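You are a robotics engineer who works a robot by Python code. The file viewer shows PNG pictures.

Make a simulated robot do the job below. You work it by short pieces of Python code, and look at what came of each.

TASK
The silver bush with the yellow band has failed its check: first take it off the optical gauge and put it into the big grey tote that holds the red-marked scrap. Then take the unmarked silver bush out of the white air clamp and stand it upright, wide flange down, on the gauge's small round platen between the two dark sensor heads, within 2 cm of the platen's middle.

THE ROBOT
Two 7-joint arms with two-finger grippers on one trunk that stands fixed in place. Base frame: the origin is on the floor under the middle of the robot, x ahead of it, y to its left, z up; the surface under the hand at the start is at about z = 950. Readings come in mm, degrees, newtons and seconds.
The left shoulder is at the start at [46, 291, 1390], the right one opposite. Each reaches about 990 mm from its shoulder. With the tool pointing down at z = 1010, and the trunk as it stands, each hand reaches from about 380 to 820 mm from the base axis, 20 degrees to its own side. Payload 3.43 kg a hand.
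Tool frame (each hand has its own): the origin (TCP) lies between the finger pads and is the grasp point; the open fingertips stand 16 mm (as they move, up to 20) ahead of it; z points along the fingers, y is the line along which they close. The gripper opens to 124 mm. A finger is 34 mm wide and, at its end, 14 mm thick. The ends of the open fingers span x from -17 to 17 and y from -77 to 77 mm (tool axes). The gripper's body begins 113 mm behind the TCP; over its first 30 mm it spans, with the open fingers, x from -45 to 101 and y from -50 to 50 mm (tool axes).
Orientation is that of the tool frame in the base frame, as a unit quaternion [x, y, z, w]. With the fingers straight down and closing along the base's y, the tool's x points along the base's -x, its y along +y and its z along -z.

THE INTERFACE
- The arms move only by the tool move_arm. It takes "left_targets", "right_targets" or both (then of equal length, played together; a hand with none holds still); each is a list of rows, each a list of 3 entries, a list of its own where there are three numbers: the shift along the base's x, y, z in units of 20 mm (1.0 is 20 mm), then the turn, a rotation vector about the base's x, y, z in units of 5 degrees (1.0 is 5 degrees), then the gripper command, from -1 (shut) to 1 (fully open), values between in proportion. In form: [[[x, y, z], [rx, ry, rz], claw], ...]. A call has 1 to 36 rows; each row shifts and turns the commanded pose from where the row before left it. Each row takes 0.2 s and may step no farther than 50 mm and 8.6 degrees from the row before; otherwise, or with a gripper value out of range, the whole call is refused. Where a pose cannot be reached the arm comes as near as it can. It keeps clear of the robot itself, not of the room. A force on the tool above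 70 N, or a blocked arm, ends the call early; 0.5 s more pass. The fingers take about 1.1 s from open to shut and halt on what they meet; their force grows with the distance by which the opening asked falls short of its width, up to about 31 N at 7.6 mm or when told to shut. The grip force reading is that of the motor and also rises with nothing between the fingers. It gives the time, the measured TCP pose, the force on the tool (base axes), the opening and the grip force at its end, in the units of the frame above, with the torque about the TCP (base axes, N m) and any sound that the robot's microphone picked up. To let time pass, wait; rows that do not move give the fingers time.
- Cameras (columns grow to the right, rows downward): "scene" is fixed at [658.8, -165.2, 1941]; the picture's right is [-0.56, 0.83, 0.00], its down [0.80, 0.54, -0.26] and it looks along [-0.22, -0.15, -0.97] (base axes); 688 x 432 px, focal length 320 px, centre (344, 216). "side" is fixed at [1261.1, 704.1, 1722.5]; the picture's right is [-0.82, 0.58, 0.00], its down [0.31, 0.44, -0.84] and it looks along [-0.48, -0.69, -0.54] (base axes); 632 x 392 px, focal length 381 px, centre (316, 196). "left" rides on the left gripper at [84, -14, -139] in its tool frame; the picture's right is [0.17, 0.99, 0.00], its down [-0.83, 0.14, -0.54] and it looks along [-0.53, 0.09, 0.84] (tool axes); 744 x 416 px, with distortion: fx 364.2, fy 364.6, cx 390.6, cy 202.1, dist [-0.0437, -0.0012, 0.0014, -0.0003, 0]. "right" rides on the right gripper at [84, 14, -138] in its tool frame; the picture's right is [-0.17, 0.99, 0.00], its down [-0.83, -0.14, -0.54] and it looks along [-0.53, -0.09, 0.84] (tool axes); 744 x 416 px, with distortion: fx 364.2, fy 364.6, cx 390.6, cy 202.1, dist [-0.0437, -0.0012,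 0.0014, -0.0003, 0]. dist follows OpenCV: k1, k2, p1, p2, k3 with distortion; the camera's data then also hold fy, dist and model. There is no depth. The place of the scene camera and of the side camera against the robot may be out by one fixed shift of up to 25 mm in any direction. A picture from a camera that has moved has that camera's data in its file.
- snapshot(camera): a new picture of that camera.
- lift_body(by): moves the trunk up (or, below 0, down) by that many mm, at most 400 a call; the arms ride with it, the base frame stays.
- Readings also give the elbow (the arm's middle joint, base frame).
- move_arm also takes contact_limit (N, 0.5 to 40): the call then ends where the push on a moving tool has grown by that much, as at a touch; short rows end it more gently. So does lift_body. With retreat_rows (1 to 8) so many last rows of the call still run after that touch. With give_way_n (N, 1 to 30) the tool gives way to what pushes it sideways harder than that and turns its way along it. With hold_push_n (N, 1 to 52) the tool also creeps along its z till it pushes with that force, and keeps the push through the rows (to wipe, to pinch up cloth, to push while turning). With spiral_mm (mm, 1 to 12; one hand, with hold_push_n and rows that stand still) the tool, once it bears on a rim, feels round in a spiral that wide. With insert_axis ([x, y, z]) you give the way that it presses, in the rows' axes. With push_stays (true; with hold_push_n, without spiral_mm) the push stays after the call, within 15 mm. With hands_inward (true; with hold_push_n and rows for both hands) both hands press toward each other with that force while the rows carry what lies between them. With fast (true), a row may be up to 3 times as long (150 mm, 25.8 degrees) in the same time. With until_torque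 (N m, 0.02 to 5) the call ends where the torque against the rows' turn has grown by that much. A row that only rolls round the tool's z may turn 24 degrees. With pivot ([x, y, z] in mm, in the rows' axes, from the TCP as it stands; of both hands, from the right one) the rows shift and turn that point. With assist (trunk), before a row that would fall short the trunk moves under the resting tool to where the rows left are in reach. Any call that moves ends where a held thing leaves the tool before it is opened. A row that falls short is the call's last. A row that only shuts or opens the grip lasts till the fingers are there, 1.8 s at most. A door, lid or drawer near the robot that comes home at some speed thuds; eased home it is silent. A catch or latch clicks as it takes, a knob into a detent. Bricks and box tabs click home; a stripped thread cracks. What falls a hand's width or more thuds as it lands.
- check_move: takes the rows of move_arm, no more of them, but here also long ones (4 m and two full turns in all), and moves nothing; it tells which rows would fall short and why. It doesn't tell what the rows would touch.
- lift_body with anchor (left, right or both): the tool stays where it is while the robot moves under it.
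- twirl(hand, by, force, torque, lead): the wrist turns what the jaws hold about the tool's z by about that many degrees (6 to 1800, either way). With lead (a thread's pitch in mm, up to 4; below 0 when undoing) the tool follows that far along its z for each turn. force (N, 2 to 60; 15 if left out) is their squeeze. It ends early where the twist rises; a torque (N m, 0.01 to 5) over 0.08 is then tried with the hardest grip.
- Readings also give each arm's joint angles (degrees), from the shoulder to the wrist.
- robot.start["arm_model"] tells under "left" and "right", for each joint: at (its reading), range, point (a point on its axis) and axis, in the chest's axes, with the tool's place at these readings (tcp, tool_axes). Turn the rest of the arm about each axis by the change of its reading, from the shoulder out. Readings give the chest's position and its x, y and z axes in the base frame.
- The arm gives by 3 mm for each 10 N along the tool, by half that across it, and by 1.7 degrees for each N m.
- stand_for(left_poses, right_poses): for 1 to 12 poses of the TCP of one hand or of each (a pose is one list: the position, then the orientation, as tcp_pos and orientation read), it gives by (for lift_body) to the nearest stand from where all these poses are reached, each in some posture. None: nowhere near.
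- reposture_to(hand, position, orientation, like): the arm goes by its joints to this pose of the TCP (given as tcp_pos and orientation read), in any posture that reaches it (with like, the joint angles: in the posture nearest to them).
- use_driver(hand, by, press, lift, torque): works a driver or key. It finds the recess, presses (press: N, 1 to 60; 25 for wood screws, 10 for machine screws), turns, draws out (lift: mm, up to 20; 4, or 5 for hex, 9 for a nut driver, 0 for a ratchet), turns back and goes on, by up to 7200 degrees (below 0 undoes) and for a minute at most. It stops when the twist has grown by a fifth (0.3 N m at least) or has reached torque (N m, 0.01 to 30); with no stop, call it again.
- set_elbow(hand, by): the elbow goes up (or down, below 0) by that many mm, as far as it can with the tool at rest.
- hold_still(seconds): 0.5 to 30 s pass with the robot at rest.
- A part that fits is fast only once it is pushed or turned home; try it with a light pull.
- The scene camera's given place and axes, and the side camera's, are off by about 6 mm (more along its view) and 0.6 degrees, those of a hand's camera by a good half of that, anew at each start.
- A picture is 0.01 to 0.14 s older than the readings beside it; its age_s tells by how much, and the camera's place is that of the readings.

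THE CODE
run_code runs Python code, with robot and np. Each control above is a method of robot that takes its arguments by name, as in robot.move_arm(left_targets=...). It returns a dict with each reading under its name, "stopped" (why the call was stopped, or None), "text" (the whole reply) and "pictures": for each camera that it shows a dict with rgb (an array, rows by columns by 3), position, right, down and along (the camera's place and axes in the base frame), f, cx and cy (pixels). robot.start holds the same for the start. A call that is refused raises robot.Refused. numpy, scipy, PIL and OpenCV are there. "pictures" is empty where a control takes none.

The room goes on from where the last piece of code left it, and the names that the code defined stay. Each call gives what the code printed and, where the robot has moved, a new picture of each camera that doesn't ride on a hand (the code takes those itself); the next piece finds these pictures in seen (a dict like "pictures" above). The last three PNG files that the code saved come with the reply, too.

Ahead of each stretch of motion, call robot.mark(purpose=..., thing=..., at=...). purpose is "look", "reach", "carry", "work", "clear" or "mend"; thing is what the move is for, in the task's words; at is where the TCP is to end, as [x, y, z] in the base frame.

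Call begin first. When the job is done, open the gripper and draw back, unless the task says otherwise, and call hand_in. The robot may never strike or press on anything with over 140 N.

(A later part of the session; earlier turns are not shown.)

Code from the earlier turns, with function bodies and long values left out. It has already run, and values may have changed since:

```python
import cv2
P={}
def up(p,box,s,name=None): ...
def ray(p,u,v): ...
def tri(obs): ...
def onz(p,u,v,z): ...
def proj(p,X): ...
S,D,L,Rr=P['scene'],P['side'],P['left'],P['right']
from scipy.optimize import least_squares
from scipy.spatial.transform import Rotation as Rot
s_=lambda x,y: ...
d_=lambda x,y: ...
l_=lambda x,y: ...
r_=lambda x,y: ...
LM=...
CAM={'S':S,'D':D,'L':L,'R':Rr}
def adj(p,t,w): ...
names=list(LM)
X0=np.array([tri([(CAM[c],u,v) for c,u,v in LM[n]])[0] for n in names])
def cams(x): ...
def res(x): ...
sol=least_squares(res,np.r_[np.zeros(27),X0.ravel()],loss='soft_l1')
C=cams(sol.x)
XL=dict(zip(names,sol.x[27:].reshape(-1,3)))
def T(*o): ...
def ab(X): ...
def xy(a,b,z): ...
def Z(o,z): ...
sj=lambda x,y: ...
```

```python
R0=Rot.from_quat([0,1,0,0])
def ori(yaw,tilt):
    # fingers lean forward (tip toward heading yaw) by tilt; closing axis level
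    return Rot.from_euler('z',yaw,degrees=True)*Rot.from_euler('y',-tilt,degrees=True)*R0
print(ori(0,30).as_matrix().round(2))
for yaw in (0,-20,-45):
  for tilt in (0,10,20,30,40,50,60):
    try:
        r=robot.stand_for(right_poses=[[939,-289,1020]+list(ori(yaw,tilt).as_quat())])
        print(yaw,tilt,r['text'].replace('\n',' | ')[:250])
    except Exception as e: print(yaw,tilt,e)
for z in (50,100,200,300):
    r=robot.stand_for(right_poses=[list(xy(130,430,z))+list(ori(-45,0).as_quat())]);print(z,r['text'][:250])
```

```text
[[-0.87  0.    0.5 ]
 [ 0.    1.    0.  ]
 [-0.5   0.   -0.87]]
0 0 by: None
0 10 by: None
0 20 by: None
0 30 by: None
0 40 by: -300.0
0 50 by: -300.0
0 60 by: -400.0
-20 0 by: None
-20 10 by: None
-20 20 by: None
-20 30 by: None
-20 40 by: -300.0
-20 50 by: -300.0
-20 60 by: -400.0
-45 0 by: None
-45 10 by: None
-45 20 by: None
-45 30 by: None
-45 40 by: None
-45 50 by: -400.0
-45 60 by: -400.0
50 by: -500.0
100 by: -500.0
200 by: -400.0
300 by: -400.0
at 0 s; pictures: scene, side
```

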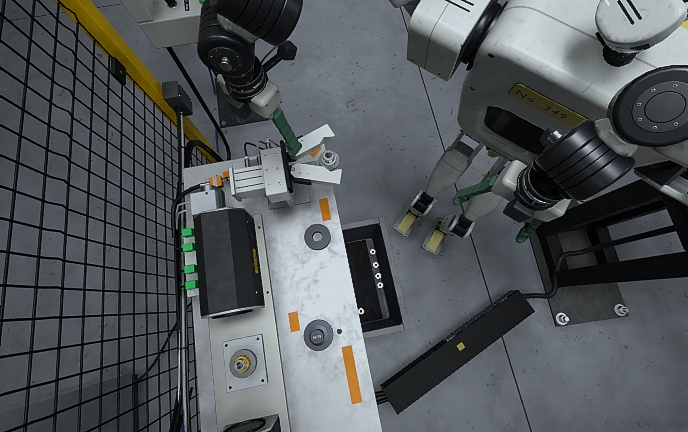

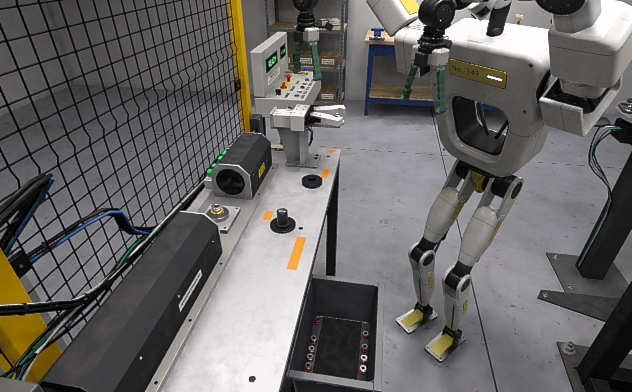

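```python
import time
t0=time.time()
for yaw in (-20,-33,-45):
  for tilt in (30,45,60,75,90):
    r=robot.stand_for(left_poses=[[939,-289,1020]+list(ori(yaw,tilt).as_quat())])
    print('L',yaw,tilt,r['text'][:250])
for yaw in (0,-20,-45):
  for tilt in (70,80,90):
    r=robot.stand_for(right_poses=[[939,-289,1020]+list(ori(yaw,tilt).as_quat())])
    print('R',yaw,tilt,r['text'][:250])
print(time.time()-t0)
def row(p0,r0,p1,r1,g):
    return [list((np.array(p1,float)-p0)/20),list(np.degrees((r1*r0.inv()).as_rotvec())/5),g]
st=robot.start
for tilt in (50,65,80):
  r=robot.check_move(right_targets=[row(np.array(st['right_tcp_pos']),R0,[939,-289,1020],ori(0,tilt),1)]);print(r['text'])
print(r.keys())
r=robot.check_move(left_targets=[row(np.array(st['left_tcp_pos']),R0,[939,-289,1020],ori(-33,70),1)]);print(r['text'])
```

```text
L -20 30 by: None
L -20 45 by: None
L -20 60 by: None
L -20 75 by: None
L -20 90 by: None
L -33 30 by: None
L -33 45 by: None
L -33 60 by: None
L -33 75 by: None
L -33 90 by: None
L -45 30 by: None
L -45 45 by: None
L -45 60 by: None
L -45 75 by: None
L -45 90 by: None
R 0 70 by: -300.0
R 0 80 by: -300.0
R 0 90 by: -300.0
R -20 70 by: -400.0
R -20 80 by: -400.0
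R -20 90 by: -400.0
R -45 70 by: -400.0
R -45 80 by: -400.0
R -45 90 by: -500.0
1.7443439960479736
right hand would fall short: row 1 (row 1: joint 1, 2 at its end (1 is at the shoulder); short by 154.0 mm and 13.0 degrees; another posture of the arm reaches the last pose; with assist the robot looks for a place from which the rows are in reach)
right hand would fall short: row 1 (row 1: joint 1, 2 at its end (1 is at the shoulder); short by 123.0 mm and 13.0 degrees; another posture of the arm reaches the last pose; with assist the robot looks for a place from which the rows are in reach)
right hand would fall short: row 1 (row 1: joint 1, 2 at its end (1 is at the shoulder); short by 122.0 mm and 16.0 degrees; another posture of the arm reaches the last pose; with assist the robot looks for a place from which the rows are in reach)
dict_keys(['stopped', 'text', 'right hand would fall short', 'pictures'])
left hand would fall short: row 1 (row 1: the arm would meet the robot's body; short by 538.0 mm and 57.0 degrees; no clear posture reaches the last pose from here; with assist the robot looks for a place from which the rows are in reach)
at 0 s; pictures: scene, side
```

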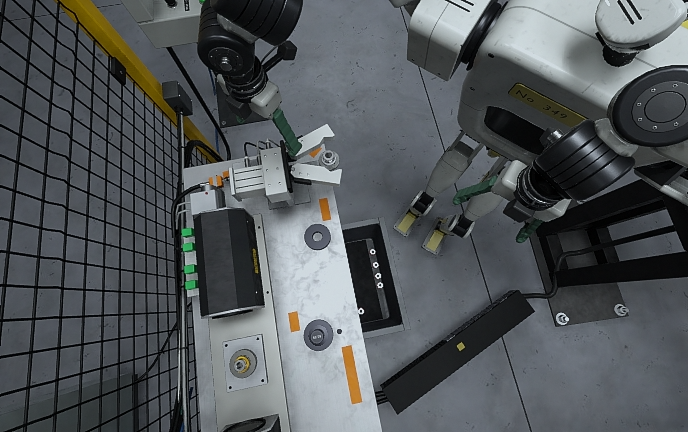

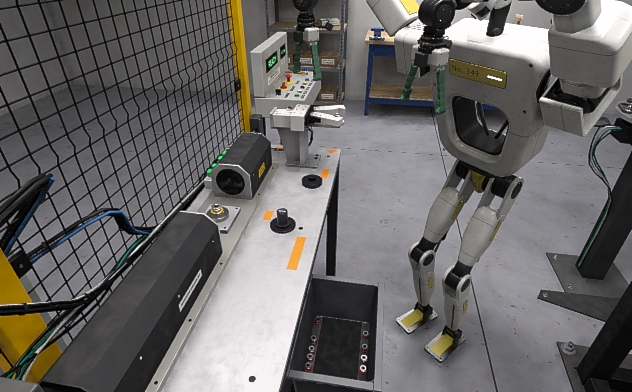

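```python
AM=robot.start['arm_model']
def chest(r): return np.array(r['chest position']),np.array(r['chest axes']).T
def fk(q,ch,hand='right'):
    m=AM[hand];R=np.eye(3);t=np.zeros(3);pts=[];axs=[]
    for i in range(7):
        p=np.array(m['point'][i]);a=np.array(m['axis'][i]);a=a/np.linalg.norm(a)
        pts.append(R@p+t);axs.append(R@a)
        th=np.radians(q[i]-m['at'][i]);K=np.array([[0,-a[2],a[1]],[a[2],0,-a[0]],[-a[1],a[0],0]])
        Ri=np.eye(3)+np.sin(th)*K+(1-np.cos(th))*K@K
        t=t+R@(p-Ri@p);R=R@Ri
    tcp=R@np.array(m['tcp'])+t;Rt=R@np.array(m['tool_axes']).T
    c,Rc_=ch
    return Rc_@tcp+c,Rc_@Rt,np.array(pts)@Rc_.T+c
ch0=chest(st)
print(fk(st['right_joint angles'],ch0))
print(fk([0,0,0,2,0,0,0],(np.zeros(3),np.eye(3))))
for x in (900,930,960,990,1020,1050,1080,1110,1140,1170,1200):
    o=[]
    for z in (1350,1200,1050,900):
        r=robot.stand_for(right_poses=[[x,-291,z]+list(ori(0,85).as_quat())]);o.append(r['by'])
    print(x,o)
for x in (1020,1060,1100,1140,1180):
    r=robot.check_move(right_targets=[row(np.array(st['right_tcp_pos']),R0,[x,-289,1150],ori(0,85),1)]);print(x,r['text'])
```

```text
(array([ 452.57806722, -481.00046235, 1333.14631707]), array([[-9.99945607e-01, -2.23806947e-03,  1.05512294e-03],
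       [-2.28839348e-03,  9.99997322e-01,  7.64404070e-04],
       [-1.05676171e-03,  6.91952581e-04, -9.99947849e-01]]), array([[  45.24444   , -216.092     , 1389.634     ],
       [  45.2744    , -290.992     , 1389.634     ],
       [  71.49159934, -367.76831681, 1471.77472033],
       [ 163.20829809, -537.28364597, 1662.63286284],
       [ 419.62825406, -436.50615071, 1636.24489046],
       [ 452.26258062, -481.13881852, 1578.08812856],
       [ 452.35162119, -481.10772784, 1523.09113481]]))
(array([  41.09862692, -290.99417517, -985.62309175]), array([[-9.99335657e-01, -1.72709071e-04,  3.48749487e-02],
       [-2.12280270e-04,  1.00000001e+00,  5.13757897e-05],
       [-3.48749189e-02,  1.26340950e-06, -9.99335677e-01]]), array([[  20.        , -216.1       ,    0.        ],
       [  20.        , -291.        ,    0.        ],
       [  20.03944431, -291.0212265 , -115.44993717],
       [  52.18505294, -291.04678751, -384.78084738],
       [  29.69150372, -290.98655334, -660.6364194 ],
       [  32.55702987, -290.95017593, -740.83116634],
       [  34.44803947, -290.96594361, -795.79546233]]))
900 [-100.0, -100.0, -200.0, -300.0]
930 [-100.0, -200.0, -300.0, -300.0]
960 [-100.0, -300.0, -300.0, -400.0]
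990 [-100.0, -300.0, -400.0, -500.0]
1020 [-100.0, -300.0, -400.0, -500.0]
1050 [None, -300.0, -400.0, -500.0]
1080 [None, None, -500.0, -500.0]
1110 [None, None, None, -500.0]
1140 [None, None, None, None]
1170 [None, None, None, None]
1200 [None, None, None, None]
1020 right hand would fall short: row 1 (row 1: joint 1, 2 at its end (1 is at the shoulder); short by 127.0 mm and 17.0 degrees; the last pose is in reach with the trunk moved by -150.0 mm; with assist the robot looks for a place from which the rows are in reach)
1060 right hand would fall short: row 1 (row 1: joint 1, 2 at its end (1 is at the shoulder); short by 165.0 mm and 21.0 degrees; the last pose is in reach with the trunk moved by -100.0 mm; with assist the robot looks for a place from which the rows are in reach)
1100 right hand would fall short: row 1 (row 1: joint 1, 2 at its end (1 is at the shoulder); short by 207.0 mm and 25.0 degrees; the last pose is in reach with the trunk moved by -300.0 mm; with assist the robot looks for a place from which the rows are in reach)
1140 right hand would fall short: row 1 (row 1: joint 1, 2 at its end (1 is at the shoulder); short by 254.0 mm and 29.0 degrees; no clear posture reaches the last pose from here; with assist the robot looks for a place from which the rows are in reach)
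1180 right hand would fall short: row 1 (row 1: joint 1, 2 at its end (1 is at the shoulder); short by 304.0 mm and 33.0 degrees; no clear posture reaches the last pose from here; with assist the robot looks for a place from which the rows are in reach)
at 0 s; pictures: scene, side
```

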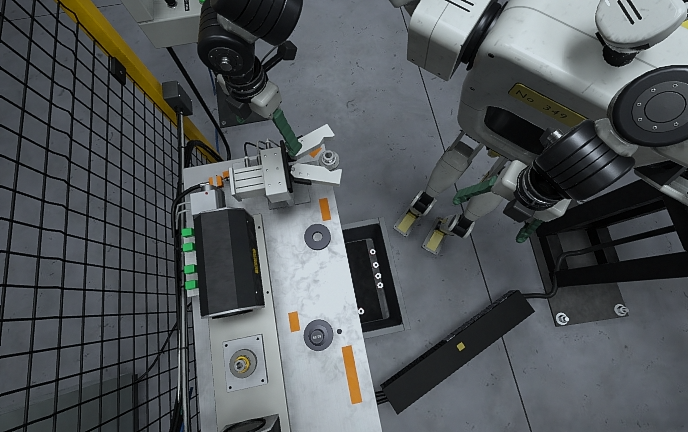

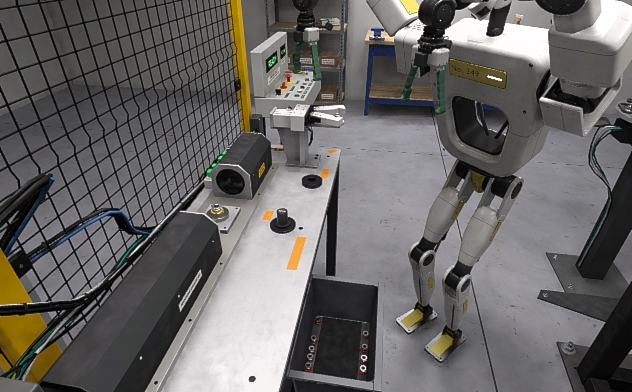

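```python
rng_=np.array(AM['right']['range'])
def chm(by):
    xs=np.interp(-by,[0,100,200,300,536],[46,85,105,120,140]);pit=np.interp(-by,[0,100,200,300,536],[17.66,28,35,42,55])
    Rm=Rot.from_euler('y',pit,degrees=True).as_matrix()
    return np.array([xs,0,1390+by])-Rm@[20,0,0],Rm
def ori(yaw,tilt,flip=False):
    r=Rot.from_euler('z',yaw,degrees=True)*Rot.from_euler('y',-tilt,degrees=True)*R0
    return r*Rot.from_euler('z',180,degrees=True) if flip else r
def ik(p,r,ch,q0,w=0.002,fix=None):
    Rm=r.as_matrix();q0=np.clip(np.array(q0,float),rng_[:,0]+2.1,rng_[:,1]-2.1)
    def f(q):
        t,Rt,_=fk(q,ch)
        e=np.r_[t-p,200*(Rt-Rm).ravel(),w*(q-q0)]
        return e if fix is None else np.r_[e,(q[fix]-q0[fix])]
    s=least_squares(f,q0,bounds=(rng_[:,0]+2,rng_[:,1]-2),max_nfev=60)
    return s.x,np.linalg.norm(f(s.x)[:12])
def allik(p,r,ch,n=14):
    out=[];g=np.random.default_rng(0)
    for i in range(n):
        q,e=ik(np.array(p,float),r,ch,g.uniform(rng_[:,0],rng_[:,1]))
        if e<1.5: out.append((fk(q,ch)[2][3],q))
    out.sort(key=lambda o:-o[0][2]);return out
np.set_printoptions(suppress=True,linewidth=160)
t0=time.time()
for by,yaw,tilt in [(-130,-10,35),(-100,-10,42)]:
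    print('P',by,yaw,tilt)
    for e,q in allik([939,-289,1018],ori(yaw,tilt,True),chm(by)): print(e.round(),q.round())
for by,yaw,tilt in [(-100,0,38),(0,0,38),(-100,65,38)]:
    print('N',by,yaw,tilt)
    for e,q in allik([369,-393,1166],ori(yaw,tilt,True),chm(by)): print(e.round(),q.round())
print(time.time()-t0)
up(P['side'],(390,20,470,125),10,'a.png');up(P['scene'],(440,150,570,255),9,'b.png');up(P['side'],(240,0,350,120),9,'c.png')
```

```text
P -130 -10 35
[ 476. -279. 1279.] [ 125.    2. -120.   18.  -54.   11.  -53.]
[ 477. -306. 1266.] [122.  -2. 107.   4.  54.  19.  87.]
[ 477. -301. 1265.] [119.   6. -62.  13. -55. -33. -92.]
[ 477. -312. 1256.] [117.   7. -56.  17. -54. -38. -95.]
[ 474. -240. 1255.] [ 122.   -4. -124.    4.  -54.   19.  -56.]
[ 474. -240. 1249.] [115. -11.  40.  16.  55. -36. 124.]
[ 471. -334. 1205.] [ 108.    9.  -32.   29.  -46.  -59. -112.]
[ 468. -334. 1188.] [ 105.    8.  -25.   33.  -41.  -64. -119.]
[ 456. -302. 1136.] [  97.    2.  -10.   43.   -7.  -75. -157.]
[ 456. -288. 1133.] [  96.    0.   -8.   43.    5.  -75. -170.]
P -100 -10 42
[ 463. -359. 1254.] [111.  15. -75.  36. -50. -31. -77.]
[ 463. -359. 1251.] [111.  15. -73.  36. -50. -32. -78.]
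[ 453. -191. 1230.] [106. -19.  57.  36.  50. -26. 108.]
[ 459. -363. 1225.] [105.  15. -57.  38. -48. -43. -90.]
[ 456. -363. 1209.] [103.  14. -49.  39. -45. -48. -97.]
[ 454. -362. 1201.] [ 101.   14.  -46.   40.  -43.  -51. -101.]
[ 451. -360. 1190.] [  99.   13.  -41.   41.  -41.  -54. -106.]
[ 432. -296. 1121.] [  87.    2.  -11.   49.    4.  -68. -166.]
[ 432. -295. 1121.] [  87.    1.  -11.   49.    5.  -68. -167.]
N -100 0 38
N 0 0 38
N -100 65 38
[   2. -576. 1537.] [  52.  135.  -35.  137.  -15.   40. -101.]
[  20. -669. 1334.] [ 100.  105.  -46.  137.  -65.   38. -103.]
[  23. -670. 1328.] [ 104.  104.  -49.  137.  -67.   38. -103.]
[  46. -675. 1289.] [ 134.  100.  -72.  136.  -77.   38. -104.]
[  56. -676. 1275.] [ -30.   80.   95.  136.  -80.   38. -104.]
[  57. -676. 1275.] [ -29.   80.   94.  136.  -81.   38. -104.]
[  61. -676. 1269.] [ -23.   80.   89.  136.  -82.   38. -104.]
2.8708040714263916
at 0 s; pictures: a.png, b.png, c.png
```

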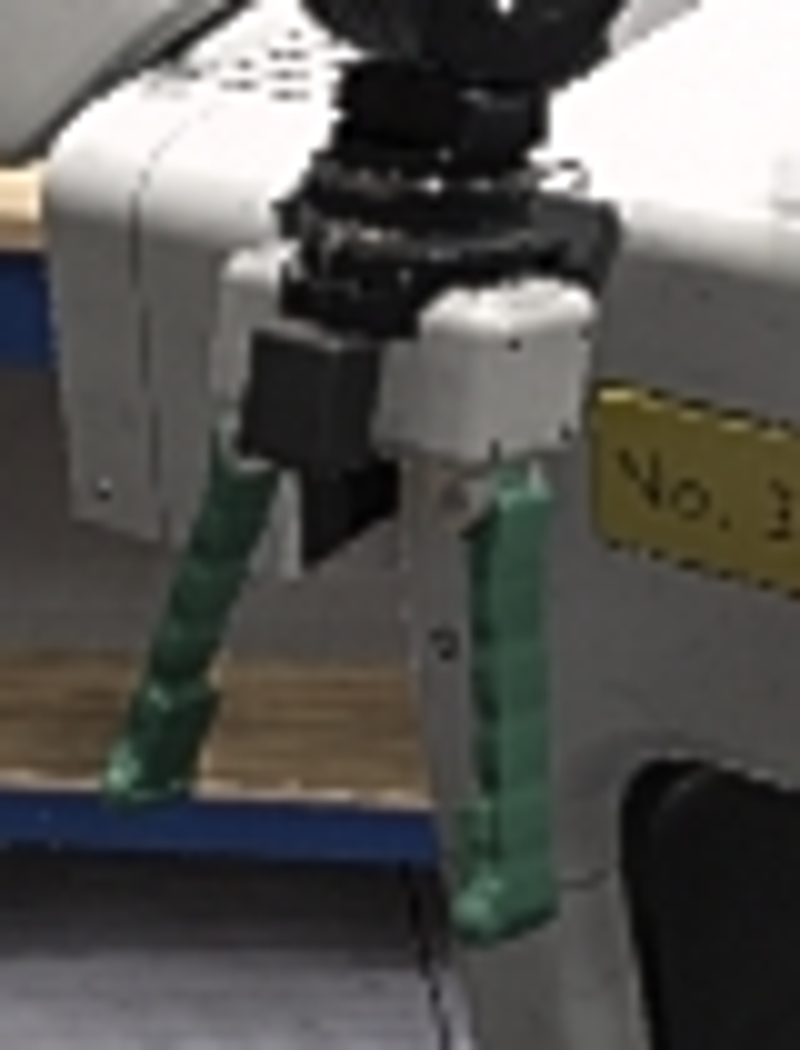

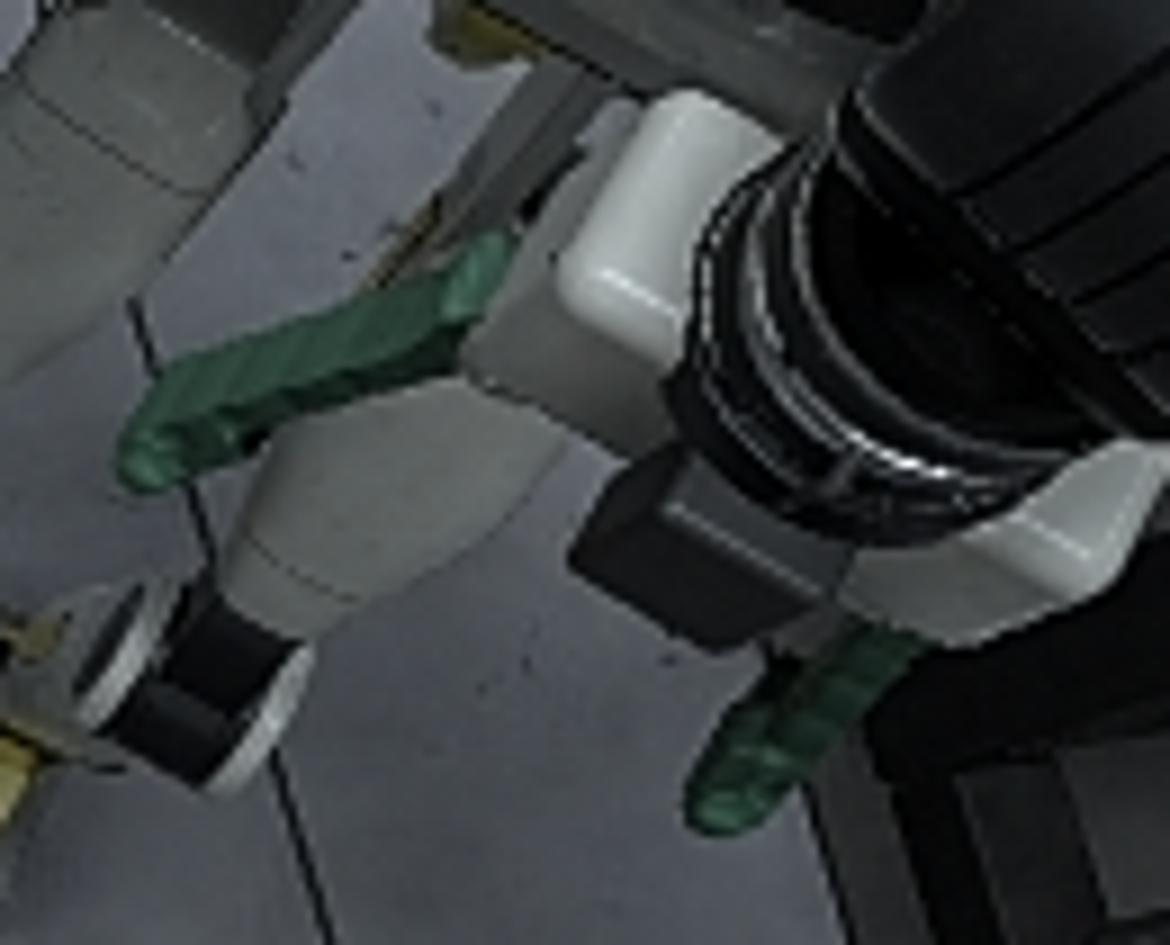

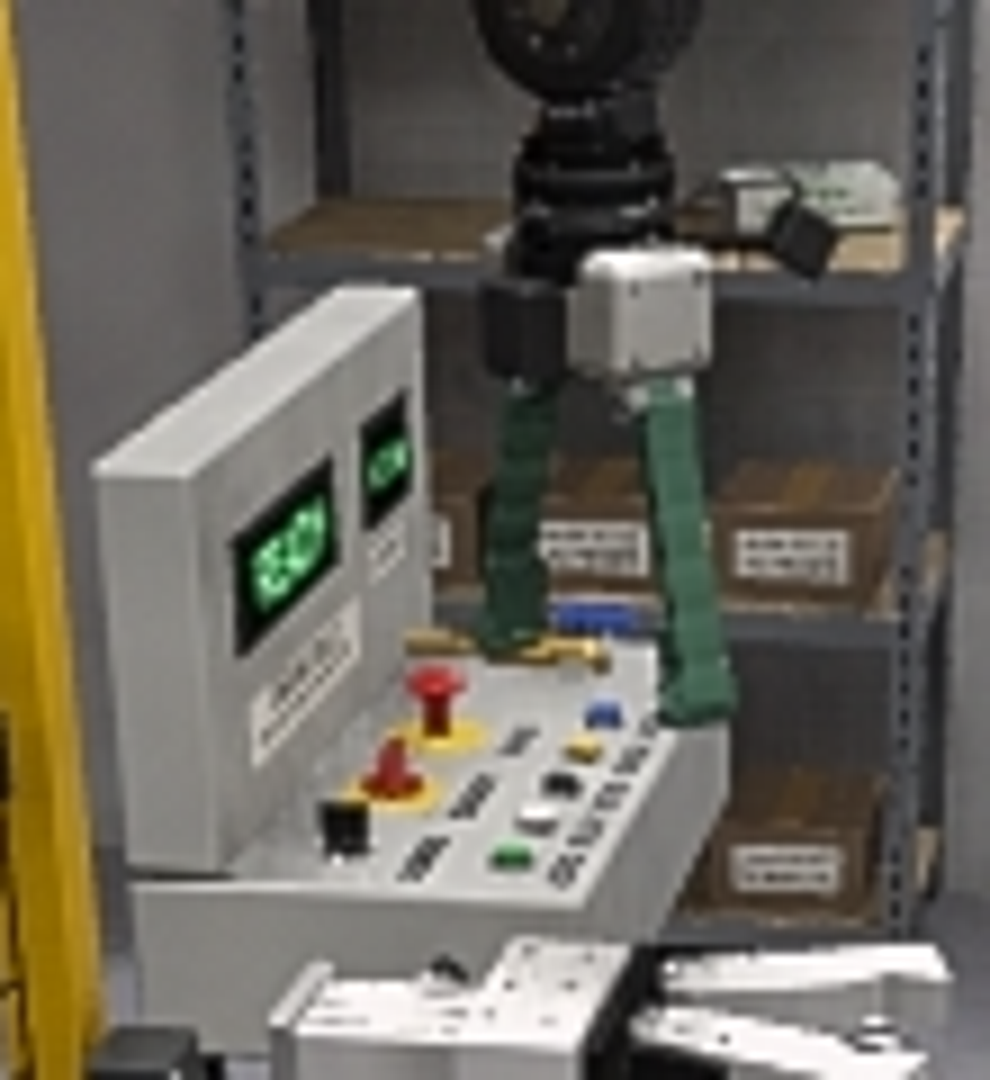

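```python
import re
p0=np.array(st['right_tcp_pos'])
def probe(p,r):
    t=robot.check_move(right_targets=[row(p0,R0,p,r,1)])['text']
    if 'another posture' in t: return 0
    m=re.search(r'moved by (-?[\d.]+)',t)
    if m: return int(float(m.group(1)))
    return 'x' if 'fall short' in t and 'row 1' in t else t[:40]
t0=time.time()
for yaw in (0,-15):
    print(yaw,[(tilt,probe([939,-289,1018],ori(yaw,tilt,True))) for tilt in (26,29,32,35,38,41,44,47,50)])
for z,tilt in ((1390,90),(1250,90),(1100,90)):
    print(z,[(x,probe([x,-291,z],ori(0,tilt,True))) for x in range(1020,1140,10)])
print(time.time()-t0)
up(P['scene'],(150,0,420,170),5,'a.png');up(P['scene'],(400,0,688,260),4,'b.png');up(P['side'],(340,0,632,180),5,'c.png')
```

```text
0 [(26, -150), (29, -100), (32, -100), (35, -50), (38, -50), (41, -150), (44, -150), (47, 0), (50, 0)]
-15 [(26, -200), (29, -150), (32, -100), (35, -100), (38, -50), (41, -50), (44, -150), (47, -150), (50, -100)]
1390 [(1020, 0), (1030, 0), (1040, -50), (1050, -50), (1060, -100), (1070, 'x'), (1080, 'x'), (1090, 'x'), (1100, 'x'), (1110, 'x'), (1120, 'x'), (1130, 'x')]
1250 [(1020, 0), (1030, -50), (1040, -50), (1050, -50), (1060, -100), (1070, -150), (1080, -200), (1090, 'x'), (1100, 'x'), (1110, 'x'), (1120, 'x'), (1130, 'x')]
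1100 [(1020, -200), (1030, -100), (1040, -100), (1050, -150), (1060, -150), (1070, -200), (1080, -200), (1090, -250), (1100, -300), (1110, -350), (1120, -400), (1130, -450)]
18.414114236831665
at 0 s; pictures: scene, side, a.png, b.png, c.png
```

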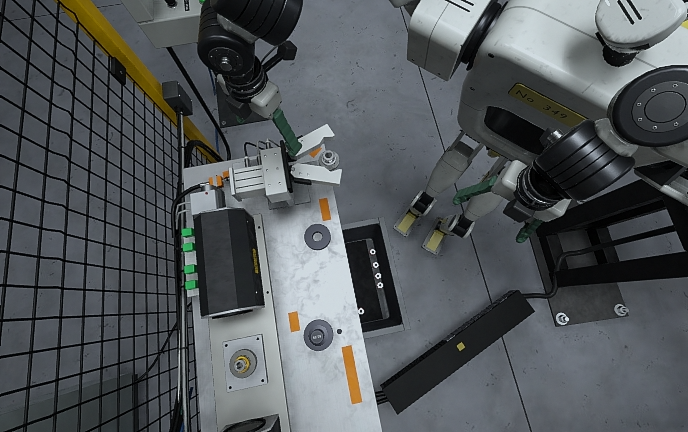

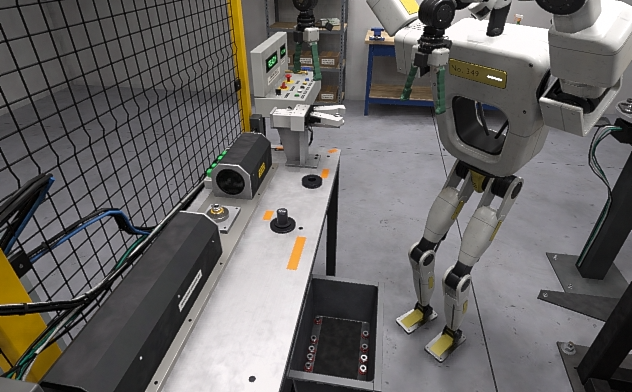

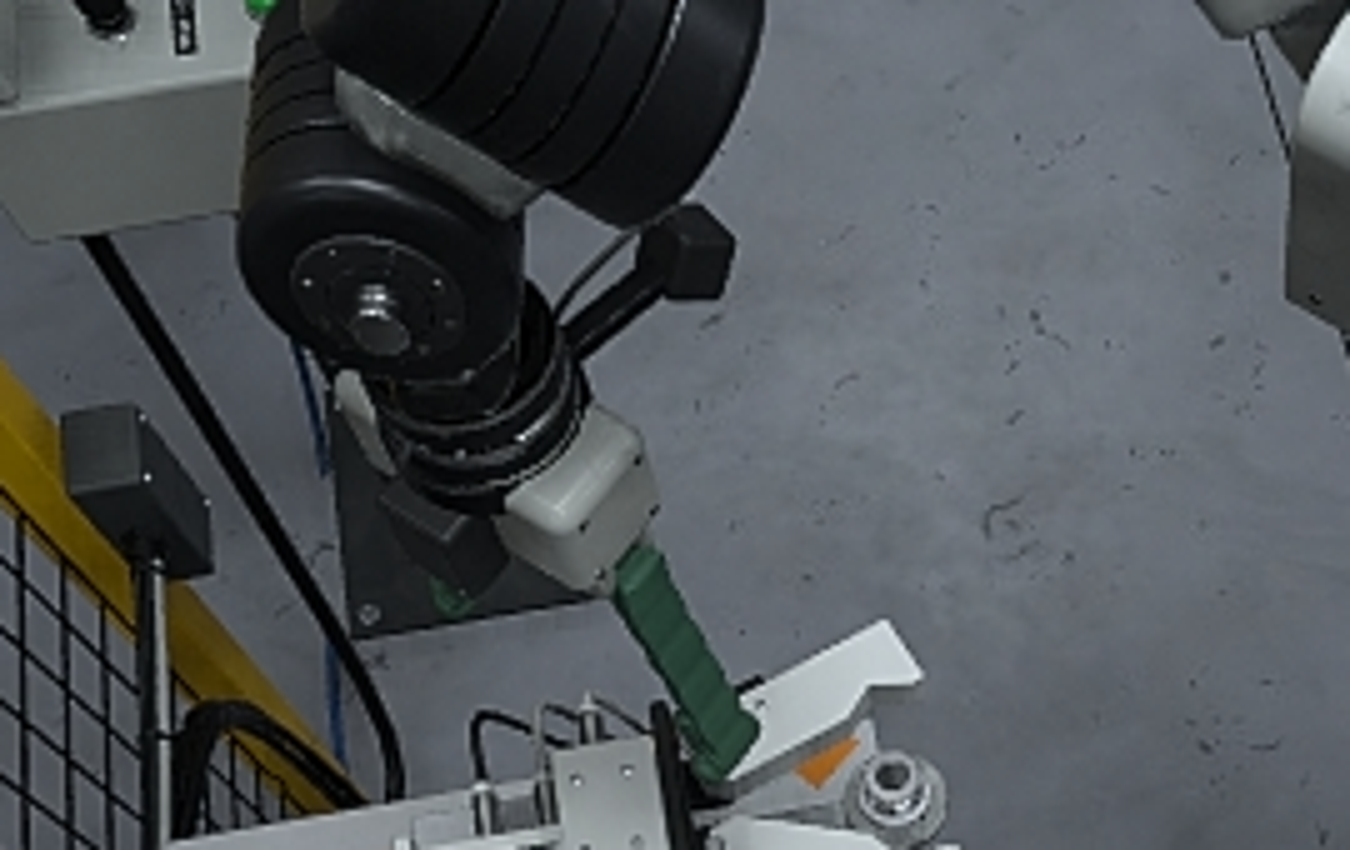

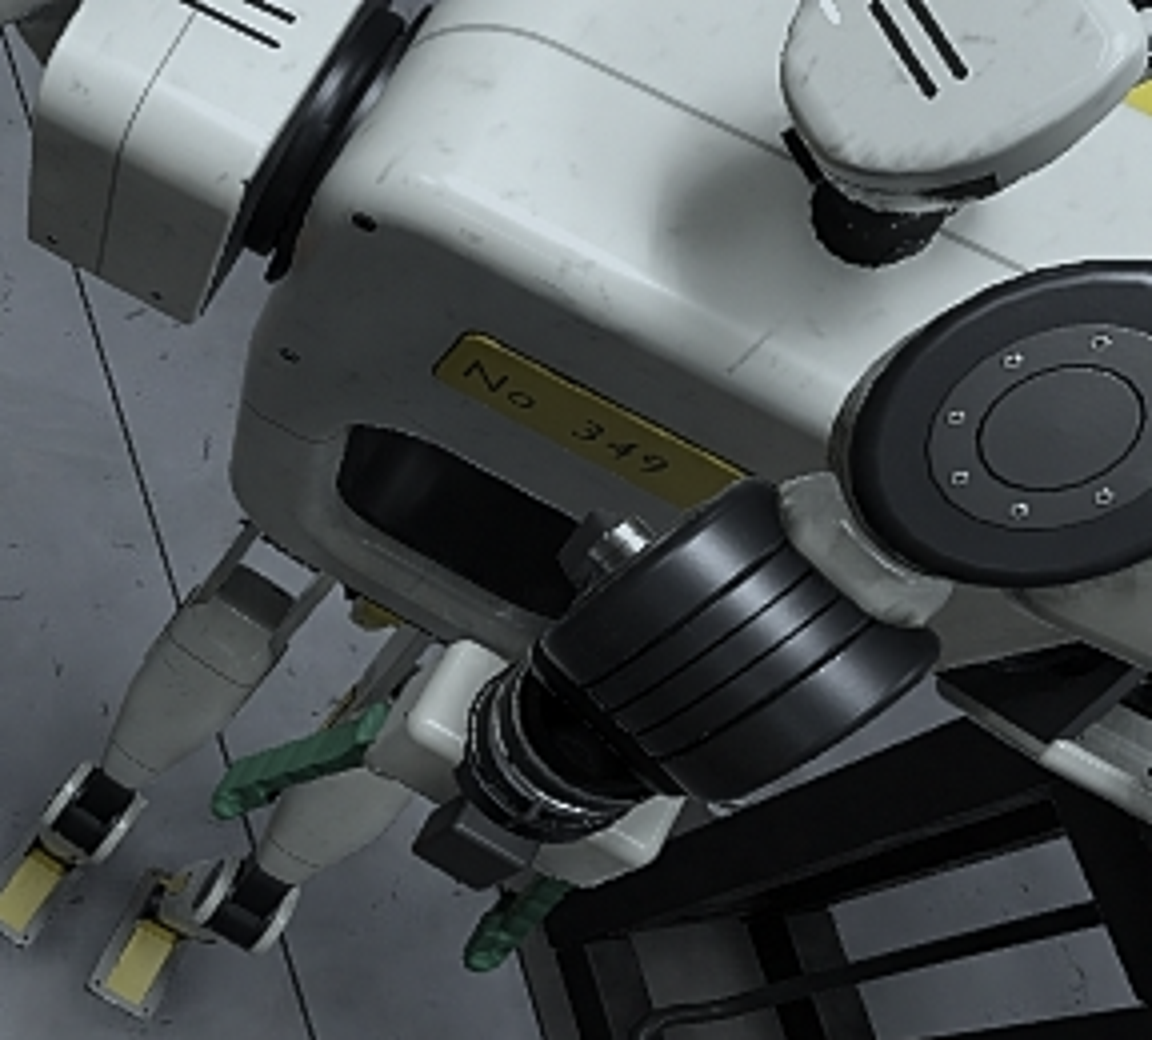

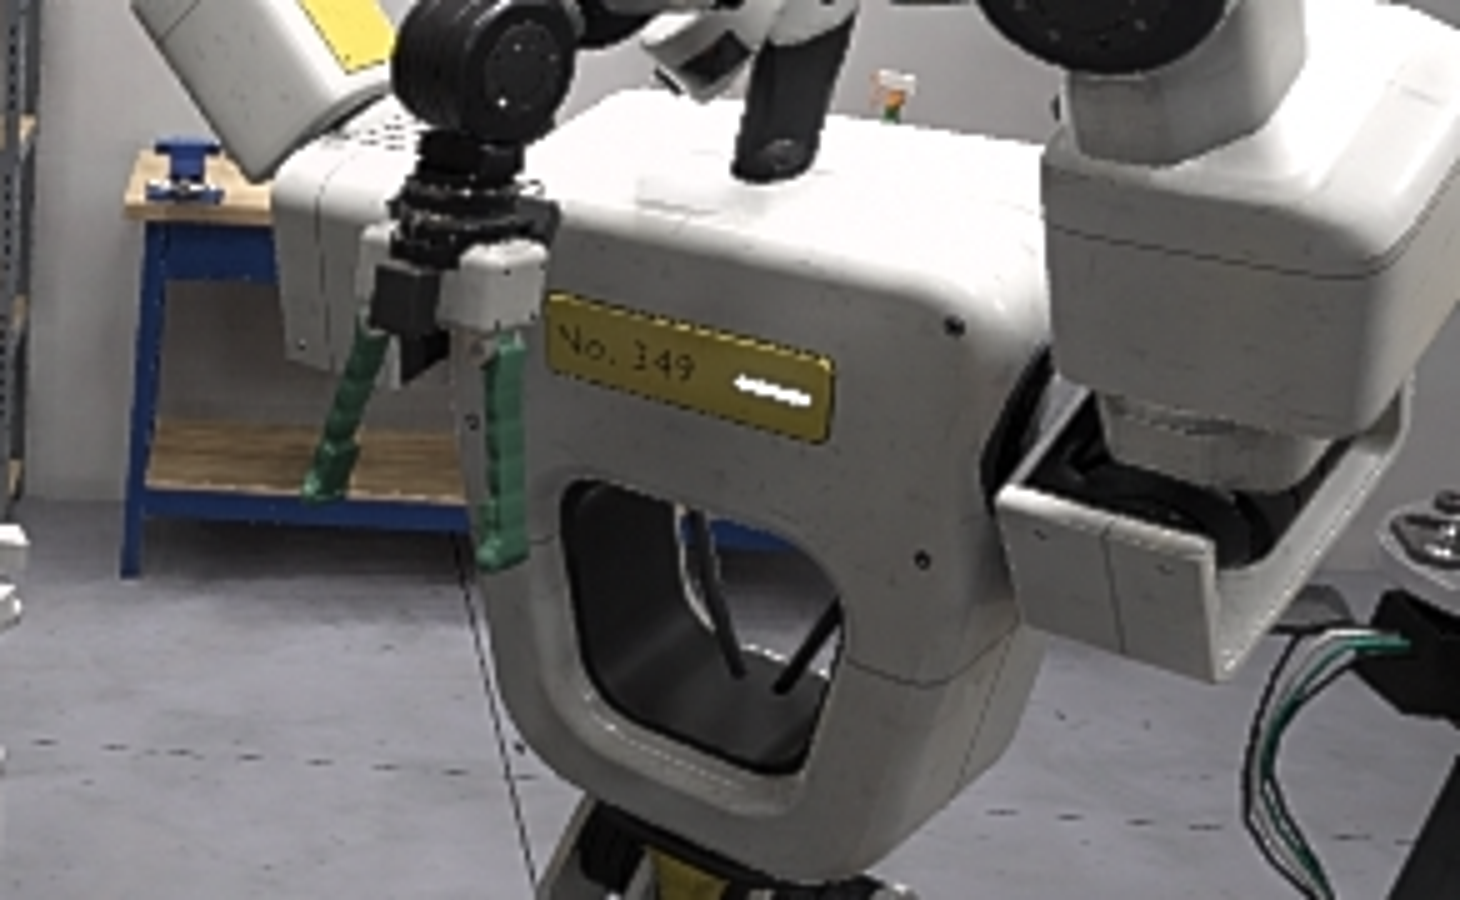

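```python
sp=lambda x,y:('S',150+x/5,y/5); dp=lambda x,y:('D',240+x/9,y/9)
print('green btn',T(sp(258,3),dp(512,857)),'knob',T(sp(112,18),dp(345,850)))
print('panel lower',T(sp(28,240),d_(345,190)))
print('panel corner',Z(dp(583,905),1060))
print('ankles',T(('S',422,203),('D',425,310)),T(('S',455,227),('D',452,335)))
print('knee',T(('S',463,150),('D',424,247)))
def ony(c,u,v,y):
    o,d=ray(C[c],u,v);return (o+d*(y-o[1])/d[1]).round()
print([ony('D',u,v,110) for u,v in [(452,335),(457,280),(507,187)]])
def chm(by):
    k=[-54,0,50,100,150,200,300,400,450,536]
    xs=np.interp(-by,k,[20,46,66,82,93,103,120,142,156,175]);pit=np.interp(-by,k,[8,17.66,24,29,33,37,44,52,56,62])
    Rm=Rot.from_euler('y',pit,degrees=True).as_matrix()
    return np.array([xs,0,1390+by])-Rm@[20,0,0],Rm
for by,yaw,tilt in [(-50,0,40),(-50,0,45),(-80,0,38),(-80,0,42),(-110,0,36),(0,0,55)]:
    for q3 in (-110,-140):
        q,e=ik(np.array([939,-289,1032.]),ori(yaw,tilt,True),chm(by),[115,10,q3,35,-40,10,-53],fix=2)
        print('P',by,yaw,tilt,q.round(),round(e,1),fk(q,chm(by))[2][3:5].round().tolist())
for by in (0,-80):
  for yaw in (45,55,65):
    for e,q in allik([369,-393,1180],ori(yaw,39,True),chm(by),10)[::2]: print('N',by,yaw,e.round(),q.round())
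for yaw in (35,45,55,65): print(yaw,probe([369,-393,1180],ori(yaw,39,True)))
up(P['side'],(380,140,560,370),5,'a.png')
```

```text
green btn (array([   20.3, -1242.7,   956.4]), array([-864.4,  893.1,  956.4]), [2.6, 2.6]) knob (array([   93.7, -1337.4,   949.5]), array([-879.4, 1011.9,  949.5]), [1.0, 1.0])
panel lower (array([  231.1, -1402.5,   807.9]), array([-828.3, 1155.1,  807.9]), [1.6, 1.6])
panel corner (array([ 200.1, -879.4, 1060. ]), array([-480.3,  763.3, 1060. ]))
ankles (array([-103.6,  -97.3,   14.2]), array([-142.1,   -4.5,   14.2]), [26.3, 26.3]) (array([-42. , 130.2,  93.2]), array([  62.4, -121.8,   93.2]), [36.7, 36.7])
knee (array([-130.9, -121.5,  518.7]), array([-178.5,   -6.6,  518.7]), [123.4, 123.4])
[array([-16., 110.,  77.]), array([ 86., 110., 525.]), array([-95., 110., 929.])]
P -50 0 40 [ 110.    3. -110.   11.  -42.    8.  -70.] 1.3 [[450.0, -283.0, 1303.0], [726.0, -278.0, 1277.0]]
P -50 0 40 [ 116.    6. -140.   27.  -29.   17.  -40.] 0.0 [[452.0, -310.0, 1331.0], [718.0, -274.0, 1267.0]]
P -50 0 45 [ 112.   14. -110.   35.  -36.   -4.  -63.] 0.0 [[446.0, -354.0, 1317.0], [711.0, -294.0, 1264.0]]
P -50 0 45 [ 119.   10. -140.   39.  -24.    6.  -37.] 0.0 [[449.0, -338.0, 1349.0], [704.0, -284.0, 1257.0]]
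P -80 0 38 [ 118.    7. -110.   20.  -47.    7.  -68.] 0.0 [[461.0, -306.0, 1304.0], [736.0, -280.0, 1286.0]]
P -80 0 38 [ 124.    7. -140.   33.  -32.   18.  -40.] 0.0 [[460.0, -319.0, 1334.0], [726.0, -273.0, 1273.0]]
P -80 0 42 [ 119.   14. -110.   36.  -42.   -2.  -62.] 0.0 [[456.0, -357.0, 1312.0], [723.0, -292.0, 1275.0]]
P -80 0 42 [ 126.   10. -140.   42.  -28.   10.  -37.] 0.0 [[457.0, -341.0, 1348.0], [714.0, -281.0, 1265.0]]
P -110 0 36 [ 124.    7. -110.   20.  -51.    8.  -68.] 0.0 [[470.0, -308.0, 1296.0], [745.0, -278.0, 1292.0]]
P -110 0 36 [ 131.    8. -140.   35.  -35.   21.  -40.] 0.0 [[466.0, -322.0, 1329.0], [733.0, -271.0, 1278.0]]
P 0 0 55 [  97.   13. -110.   32.  -19.  -10.  -66.] 0.0 [[419.0, -351.0, 1310.0], [677.0, -302.0, 1223.0]]
P 0 0 55 [ 103.    9. -140.   33.  -13.   -4.  -38.] 0.0 [[426.0, -332.0, 1336.0], [675.0, -292.0, 1222.0]]
N 0 45 [  40. -588. 1636.] [ 25. 133. -40. 142.  -1.  11. -92.]
N 0 55 [ -10. -670. 1439.] [  80.  105.  -59.  138.  -49.   19. -101.]
N 0 55 [   6. -673. 1351.] [ -38.   77.   73.  137.  -68.   18. -102.]
N 0 55 [  32. -664. 1292.] [  -3.   72.   48.  137.  -82.   18. -102.]
N 0 65 [  66. -594. 1628.] [  19.  131.  -34.  133.   -3.   28. -107.]
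N 0 65 [  19. -676. 1383.] [ 121.   99.  -92.  132.  -64.   25. -112.]
N 0 65 [  45. -668. 1307.] [   0.   75.   42.  132.  -82.   23. -113.]
N -80 55 [  20. -673. 1304.] [133. 103. -73. 140. -73.  32. -93.]
N -80 55 [  47. -674. 1267.] [-13.  78.  81. 140. -82.  32. -93.]
N -80 55 [  47. -674. 1267.] [-13.  78.  81. 140. -82.  32. -93.]
N -80 65 [  38. -675. 1308.] [ 133.  100.  -75.  135.  -75.   36. -105.]
N -80 65 [  57. -676. 1281.] [ -16.   80.   79.  135.  -82.   36. -105.]
N -80 65 [  58. -676. 1280.] [ -15.   80.   79.  135.  -82.   36. -105.]
35 50
45 0
55 0
65 0
at 0 s; pictures: scene, side, a.png
```

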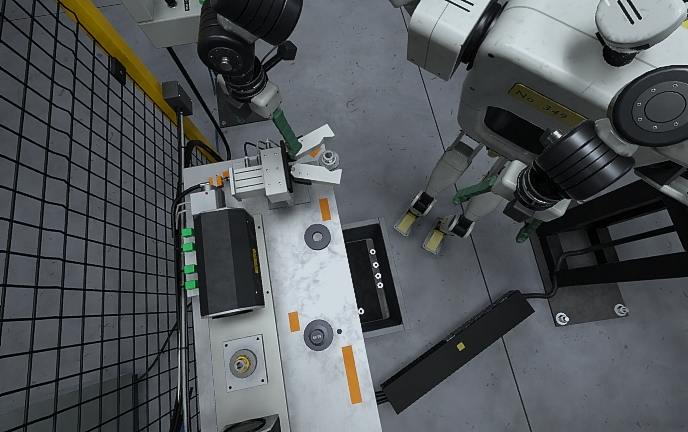

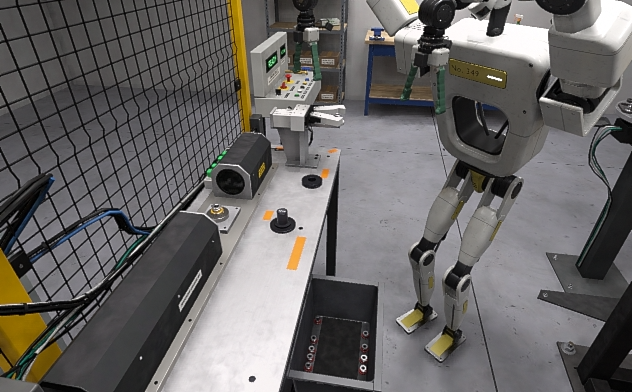

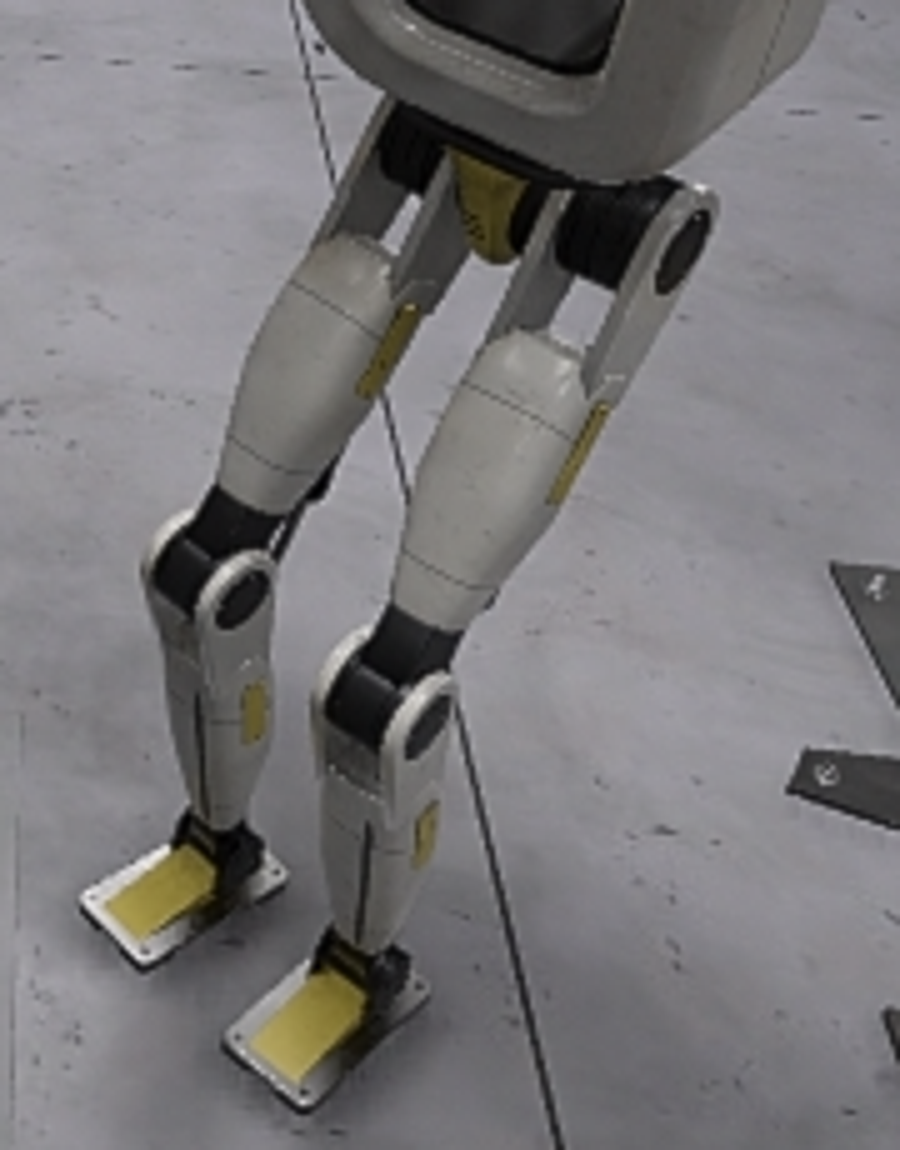

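```python
BOX={'table':([-172,533,870],[1050,1010,949]),'jaws':([-103,510,1120],[73,640,1183]),'clamp':([-85,630,949],[55,790,1200]),
 'head1':([60,798,949],[320,940,1102]),'head2':([602,798,949],[1000,940,1102]),'plug':([395,625,949],[465,695,1010]),
 'fence':([-500,1060,0],[1500,1200,2200]),'toteN':([-45,272,0],[538,325,275]),'toteF':([-45,620,0],[538,675,275]),'toteR':([-45,272,0],[8,675,275]),'toteL':([487,272,0],[538,675,275]),'leg':([-165,545,0],[-95,620,900])}
def spheres(q,ch,hand='right'):
    t,Rt,J=fk(q,ch,hand);s=[]
    for u in np.linspace(0,1,7): s.append(('up',J[1]+(J[3]-J[1])*u,105 if u<.6 else 85))
    for u in np.linspace(0,1,6): s.append(('fore',J[3]+(J[4]-J[3])*u,85-15*u))
    s.append(('wr',J[5],68));s.append(('body',t-150*Rt[:,2],58));s.append(('cam',t+Rt@[88,14,-145],28))
    for z in (-80,-40): s.append(('fing',t+z*Rt[:,2],45))
    s.append(('tip',t,28));return s
def clear(q,ch,other=None):
    best={}
    for n,c,r in spheres(q,ch):
        A=np.array([(c[0]+c[1])/2**.5,(c[0]-c[1])/2**.5,c[2]])
        for k,(lo,hi) in BOX.items():
            d=np.linalg.norm(np.maximum(0,np.maximum(np.array(lo)-A,A-np.array(hi))))-r
            if d<best.get(k,(1e9,))[0]:best[k]=(round(d),n)
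        if other:
            for n2,c2,r2 in other:
                d=np.linalg.norm(c-c2)-r-r2
                if d<best.get('left',(1e9,))[0]:best['left']=(round(d),n+'/'+n2)
    return sorted([(v[0],k,v[1]) for k,v in best.items()])[:3]
def jpath(q0,q1,ch,other=None,n=9):
    q0=np.array(q0);a=fk(q0,ch)[0];b=fk(q1,ch)[0];u=(b-a)/np.linalg.norm(b-a)
    for s in np.linspace(0,1,n):
        q=q0+(q1-q0)*s;t,Rt,J=fk(q,ch);d=t-a
        print(t.round(),'dev',round(np.linalg.norm(d-u*(d@u))),'z',Rt[:,2].round(2),'el',J[3].round(),clear(q,ch,other))
LS=spheres(st['left_joint angles'],ch0,'left')
q1,e=ik(np.array([905,-289,1190.]),ori(0,42,True),ch0,[120,10,-128,45,-30,10,-45],fix=2);print(q1.round(1),e)
jpath(st['right_joint angles'],q1,ch0,LS)
```

```text
[ 121.9   13.5 -128.    43.5  -39.6    8.4  -46.4] 0.015337833067257512
[ 453. -481. 1333.] dev 0 z [ 0.  0. -1.] el [ 163. -537. 1663.] [(105, 'clamp', 'tip'), (123, 'jaws', 'tip'), (249, 'left', 'up/cam')]
[ 443. -606. 1309.] dev 118 z [ 0.21  0.16 -0.96] el [  86. -613. 1598.] [(85, 'clamp', 'tip'), (135, 'jaws', 'tip'), (249, 'head1', 'tip')]
[ 438. -675. 1219.] dev 219 z [ 0.36  0.29 -0.89] el [  52. -661. 1500.] [(57, 'clamp', 'tip'), (137, 'jaws', 'tip'), (216, 'fence', 'wr')]
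[ 468. -666. 1100.] dev 298 z [ 0.42  0.41 -0.81] el [  73. -676. 1396.] [(28, 'clamp', 'tip'), (123, 'table', 'tip'), (128, 'jaws', 'fing')]
[ 534. -590.  999.] dev 338 z [ 0.4   0.5  -0.77] el [ 141. -658. 1317.] [(-38, 'clamp', 'fing'), (22, 'table', 'tip'), (72, 'head1', 'tip')]
[ 616. -482.  947.] dev 335 z [ 0.34  0.52 -0.78] el [ 236. -610. 1285.] [(-57, 'clamp', 'fore'), (-29, 'head1', 'fing'), (-28, 'table', 'tip')]
[ 705. -387.  951.] dev 292 z [ 0.32  0.43 -0.84] el [ 330. -539. 1307.] [(-44, 'head1', 'body'), (-39, 'clamp', 'fore'), (-26, 'table', 'tip')]
[ 804. -327. 1024.] dev 190 z [ 0.43  0.24 -0.87] el [ 396. -451. 1373.] [(-41, 'head1', 'fing'), (47, 'table', 'tip'), (64, 'clamp', 'fore')]
[ 905. -289. 1190.] dev 0 z [ 0.67 -0.   -0.74] el [ 419. -356. 1464.] [(107, 'head1', 'fing'), (160, 'head2', 'tip'), (166, 'jaws', 'up')]
at 0 s; pictures: none, as the robot has not moved
```

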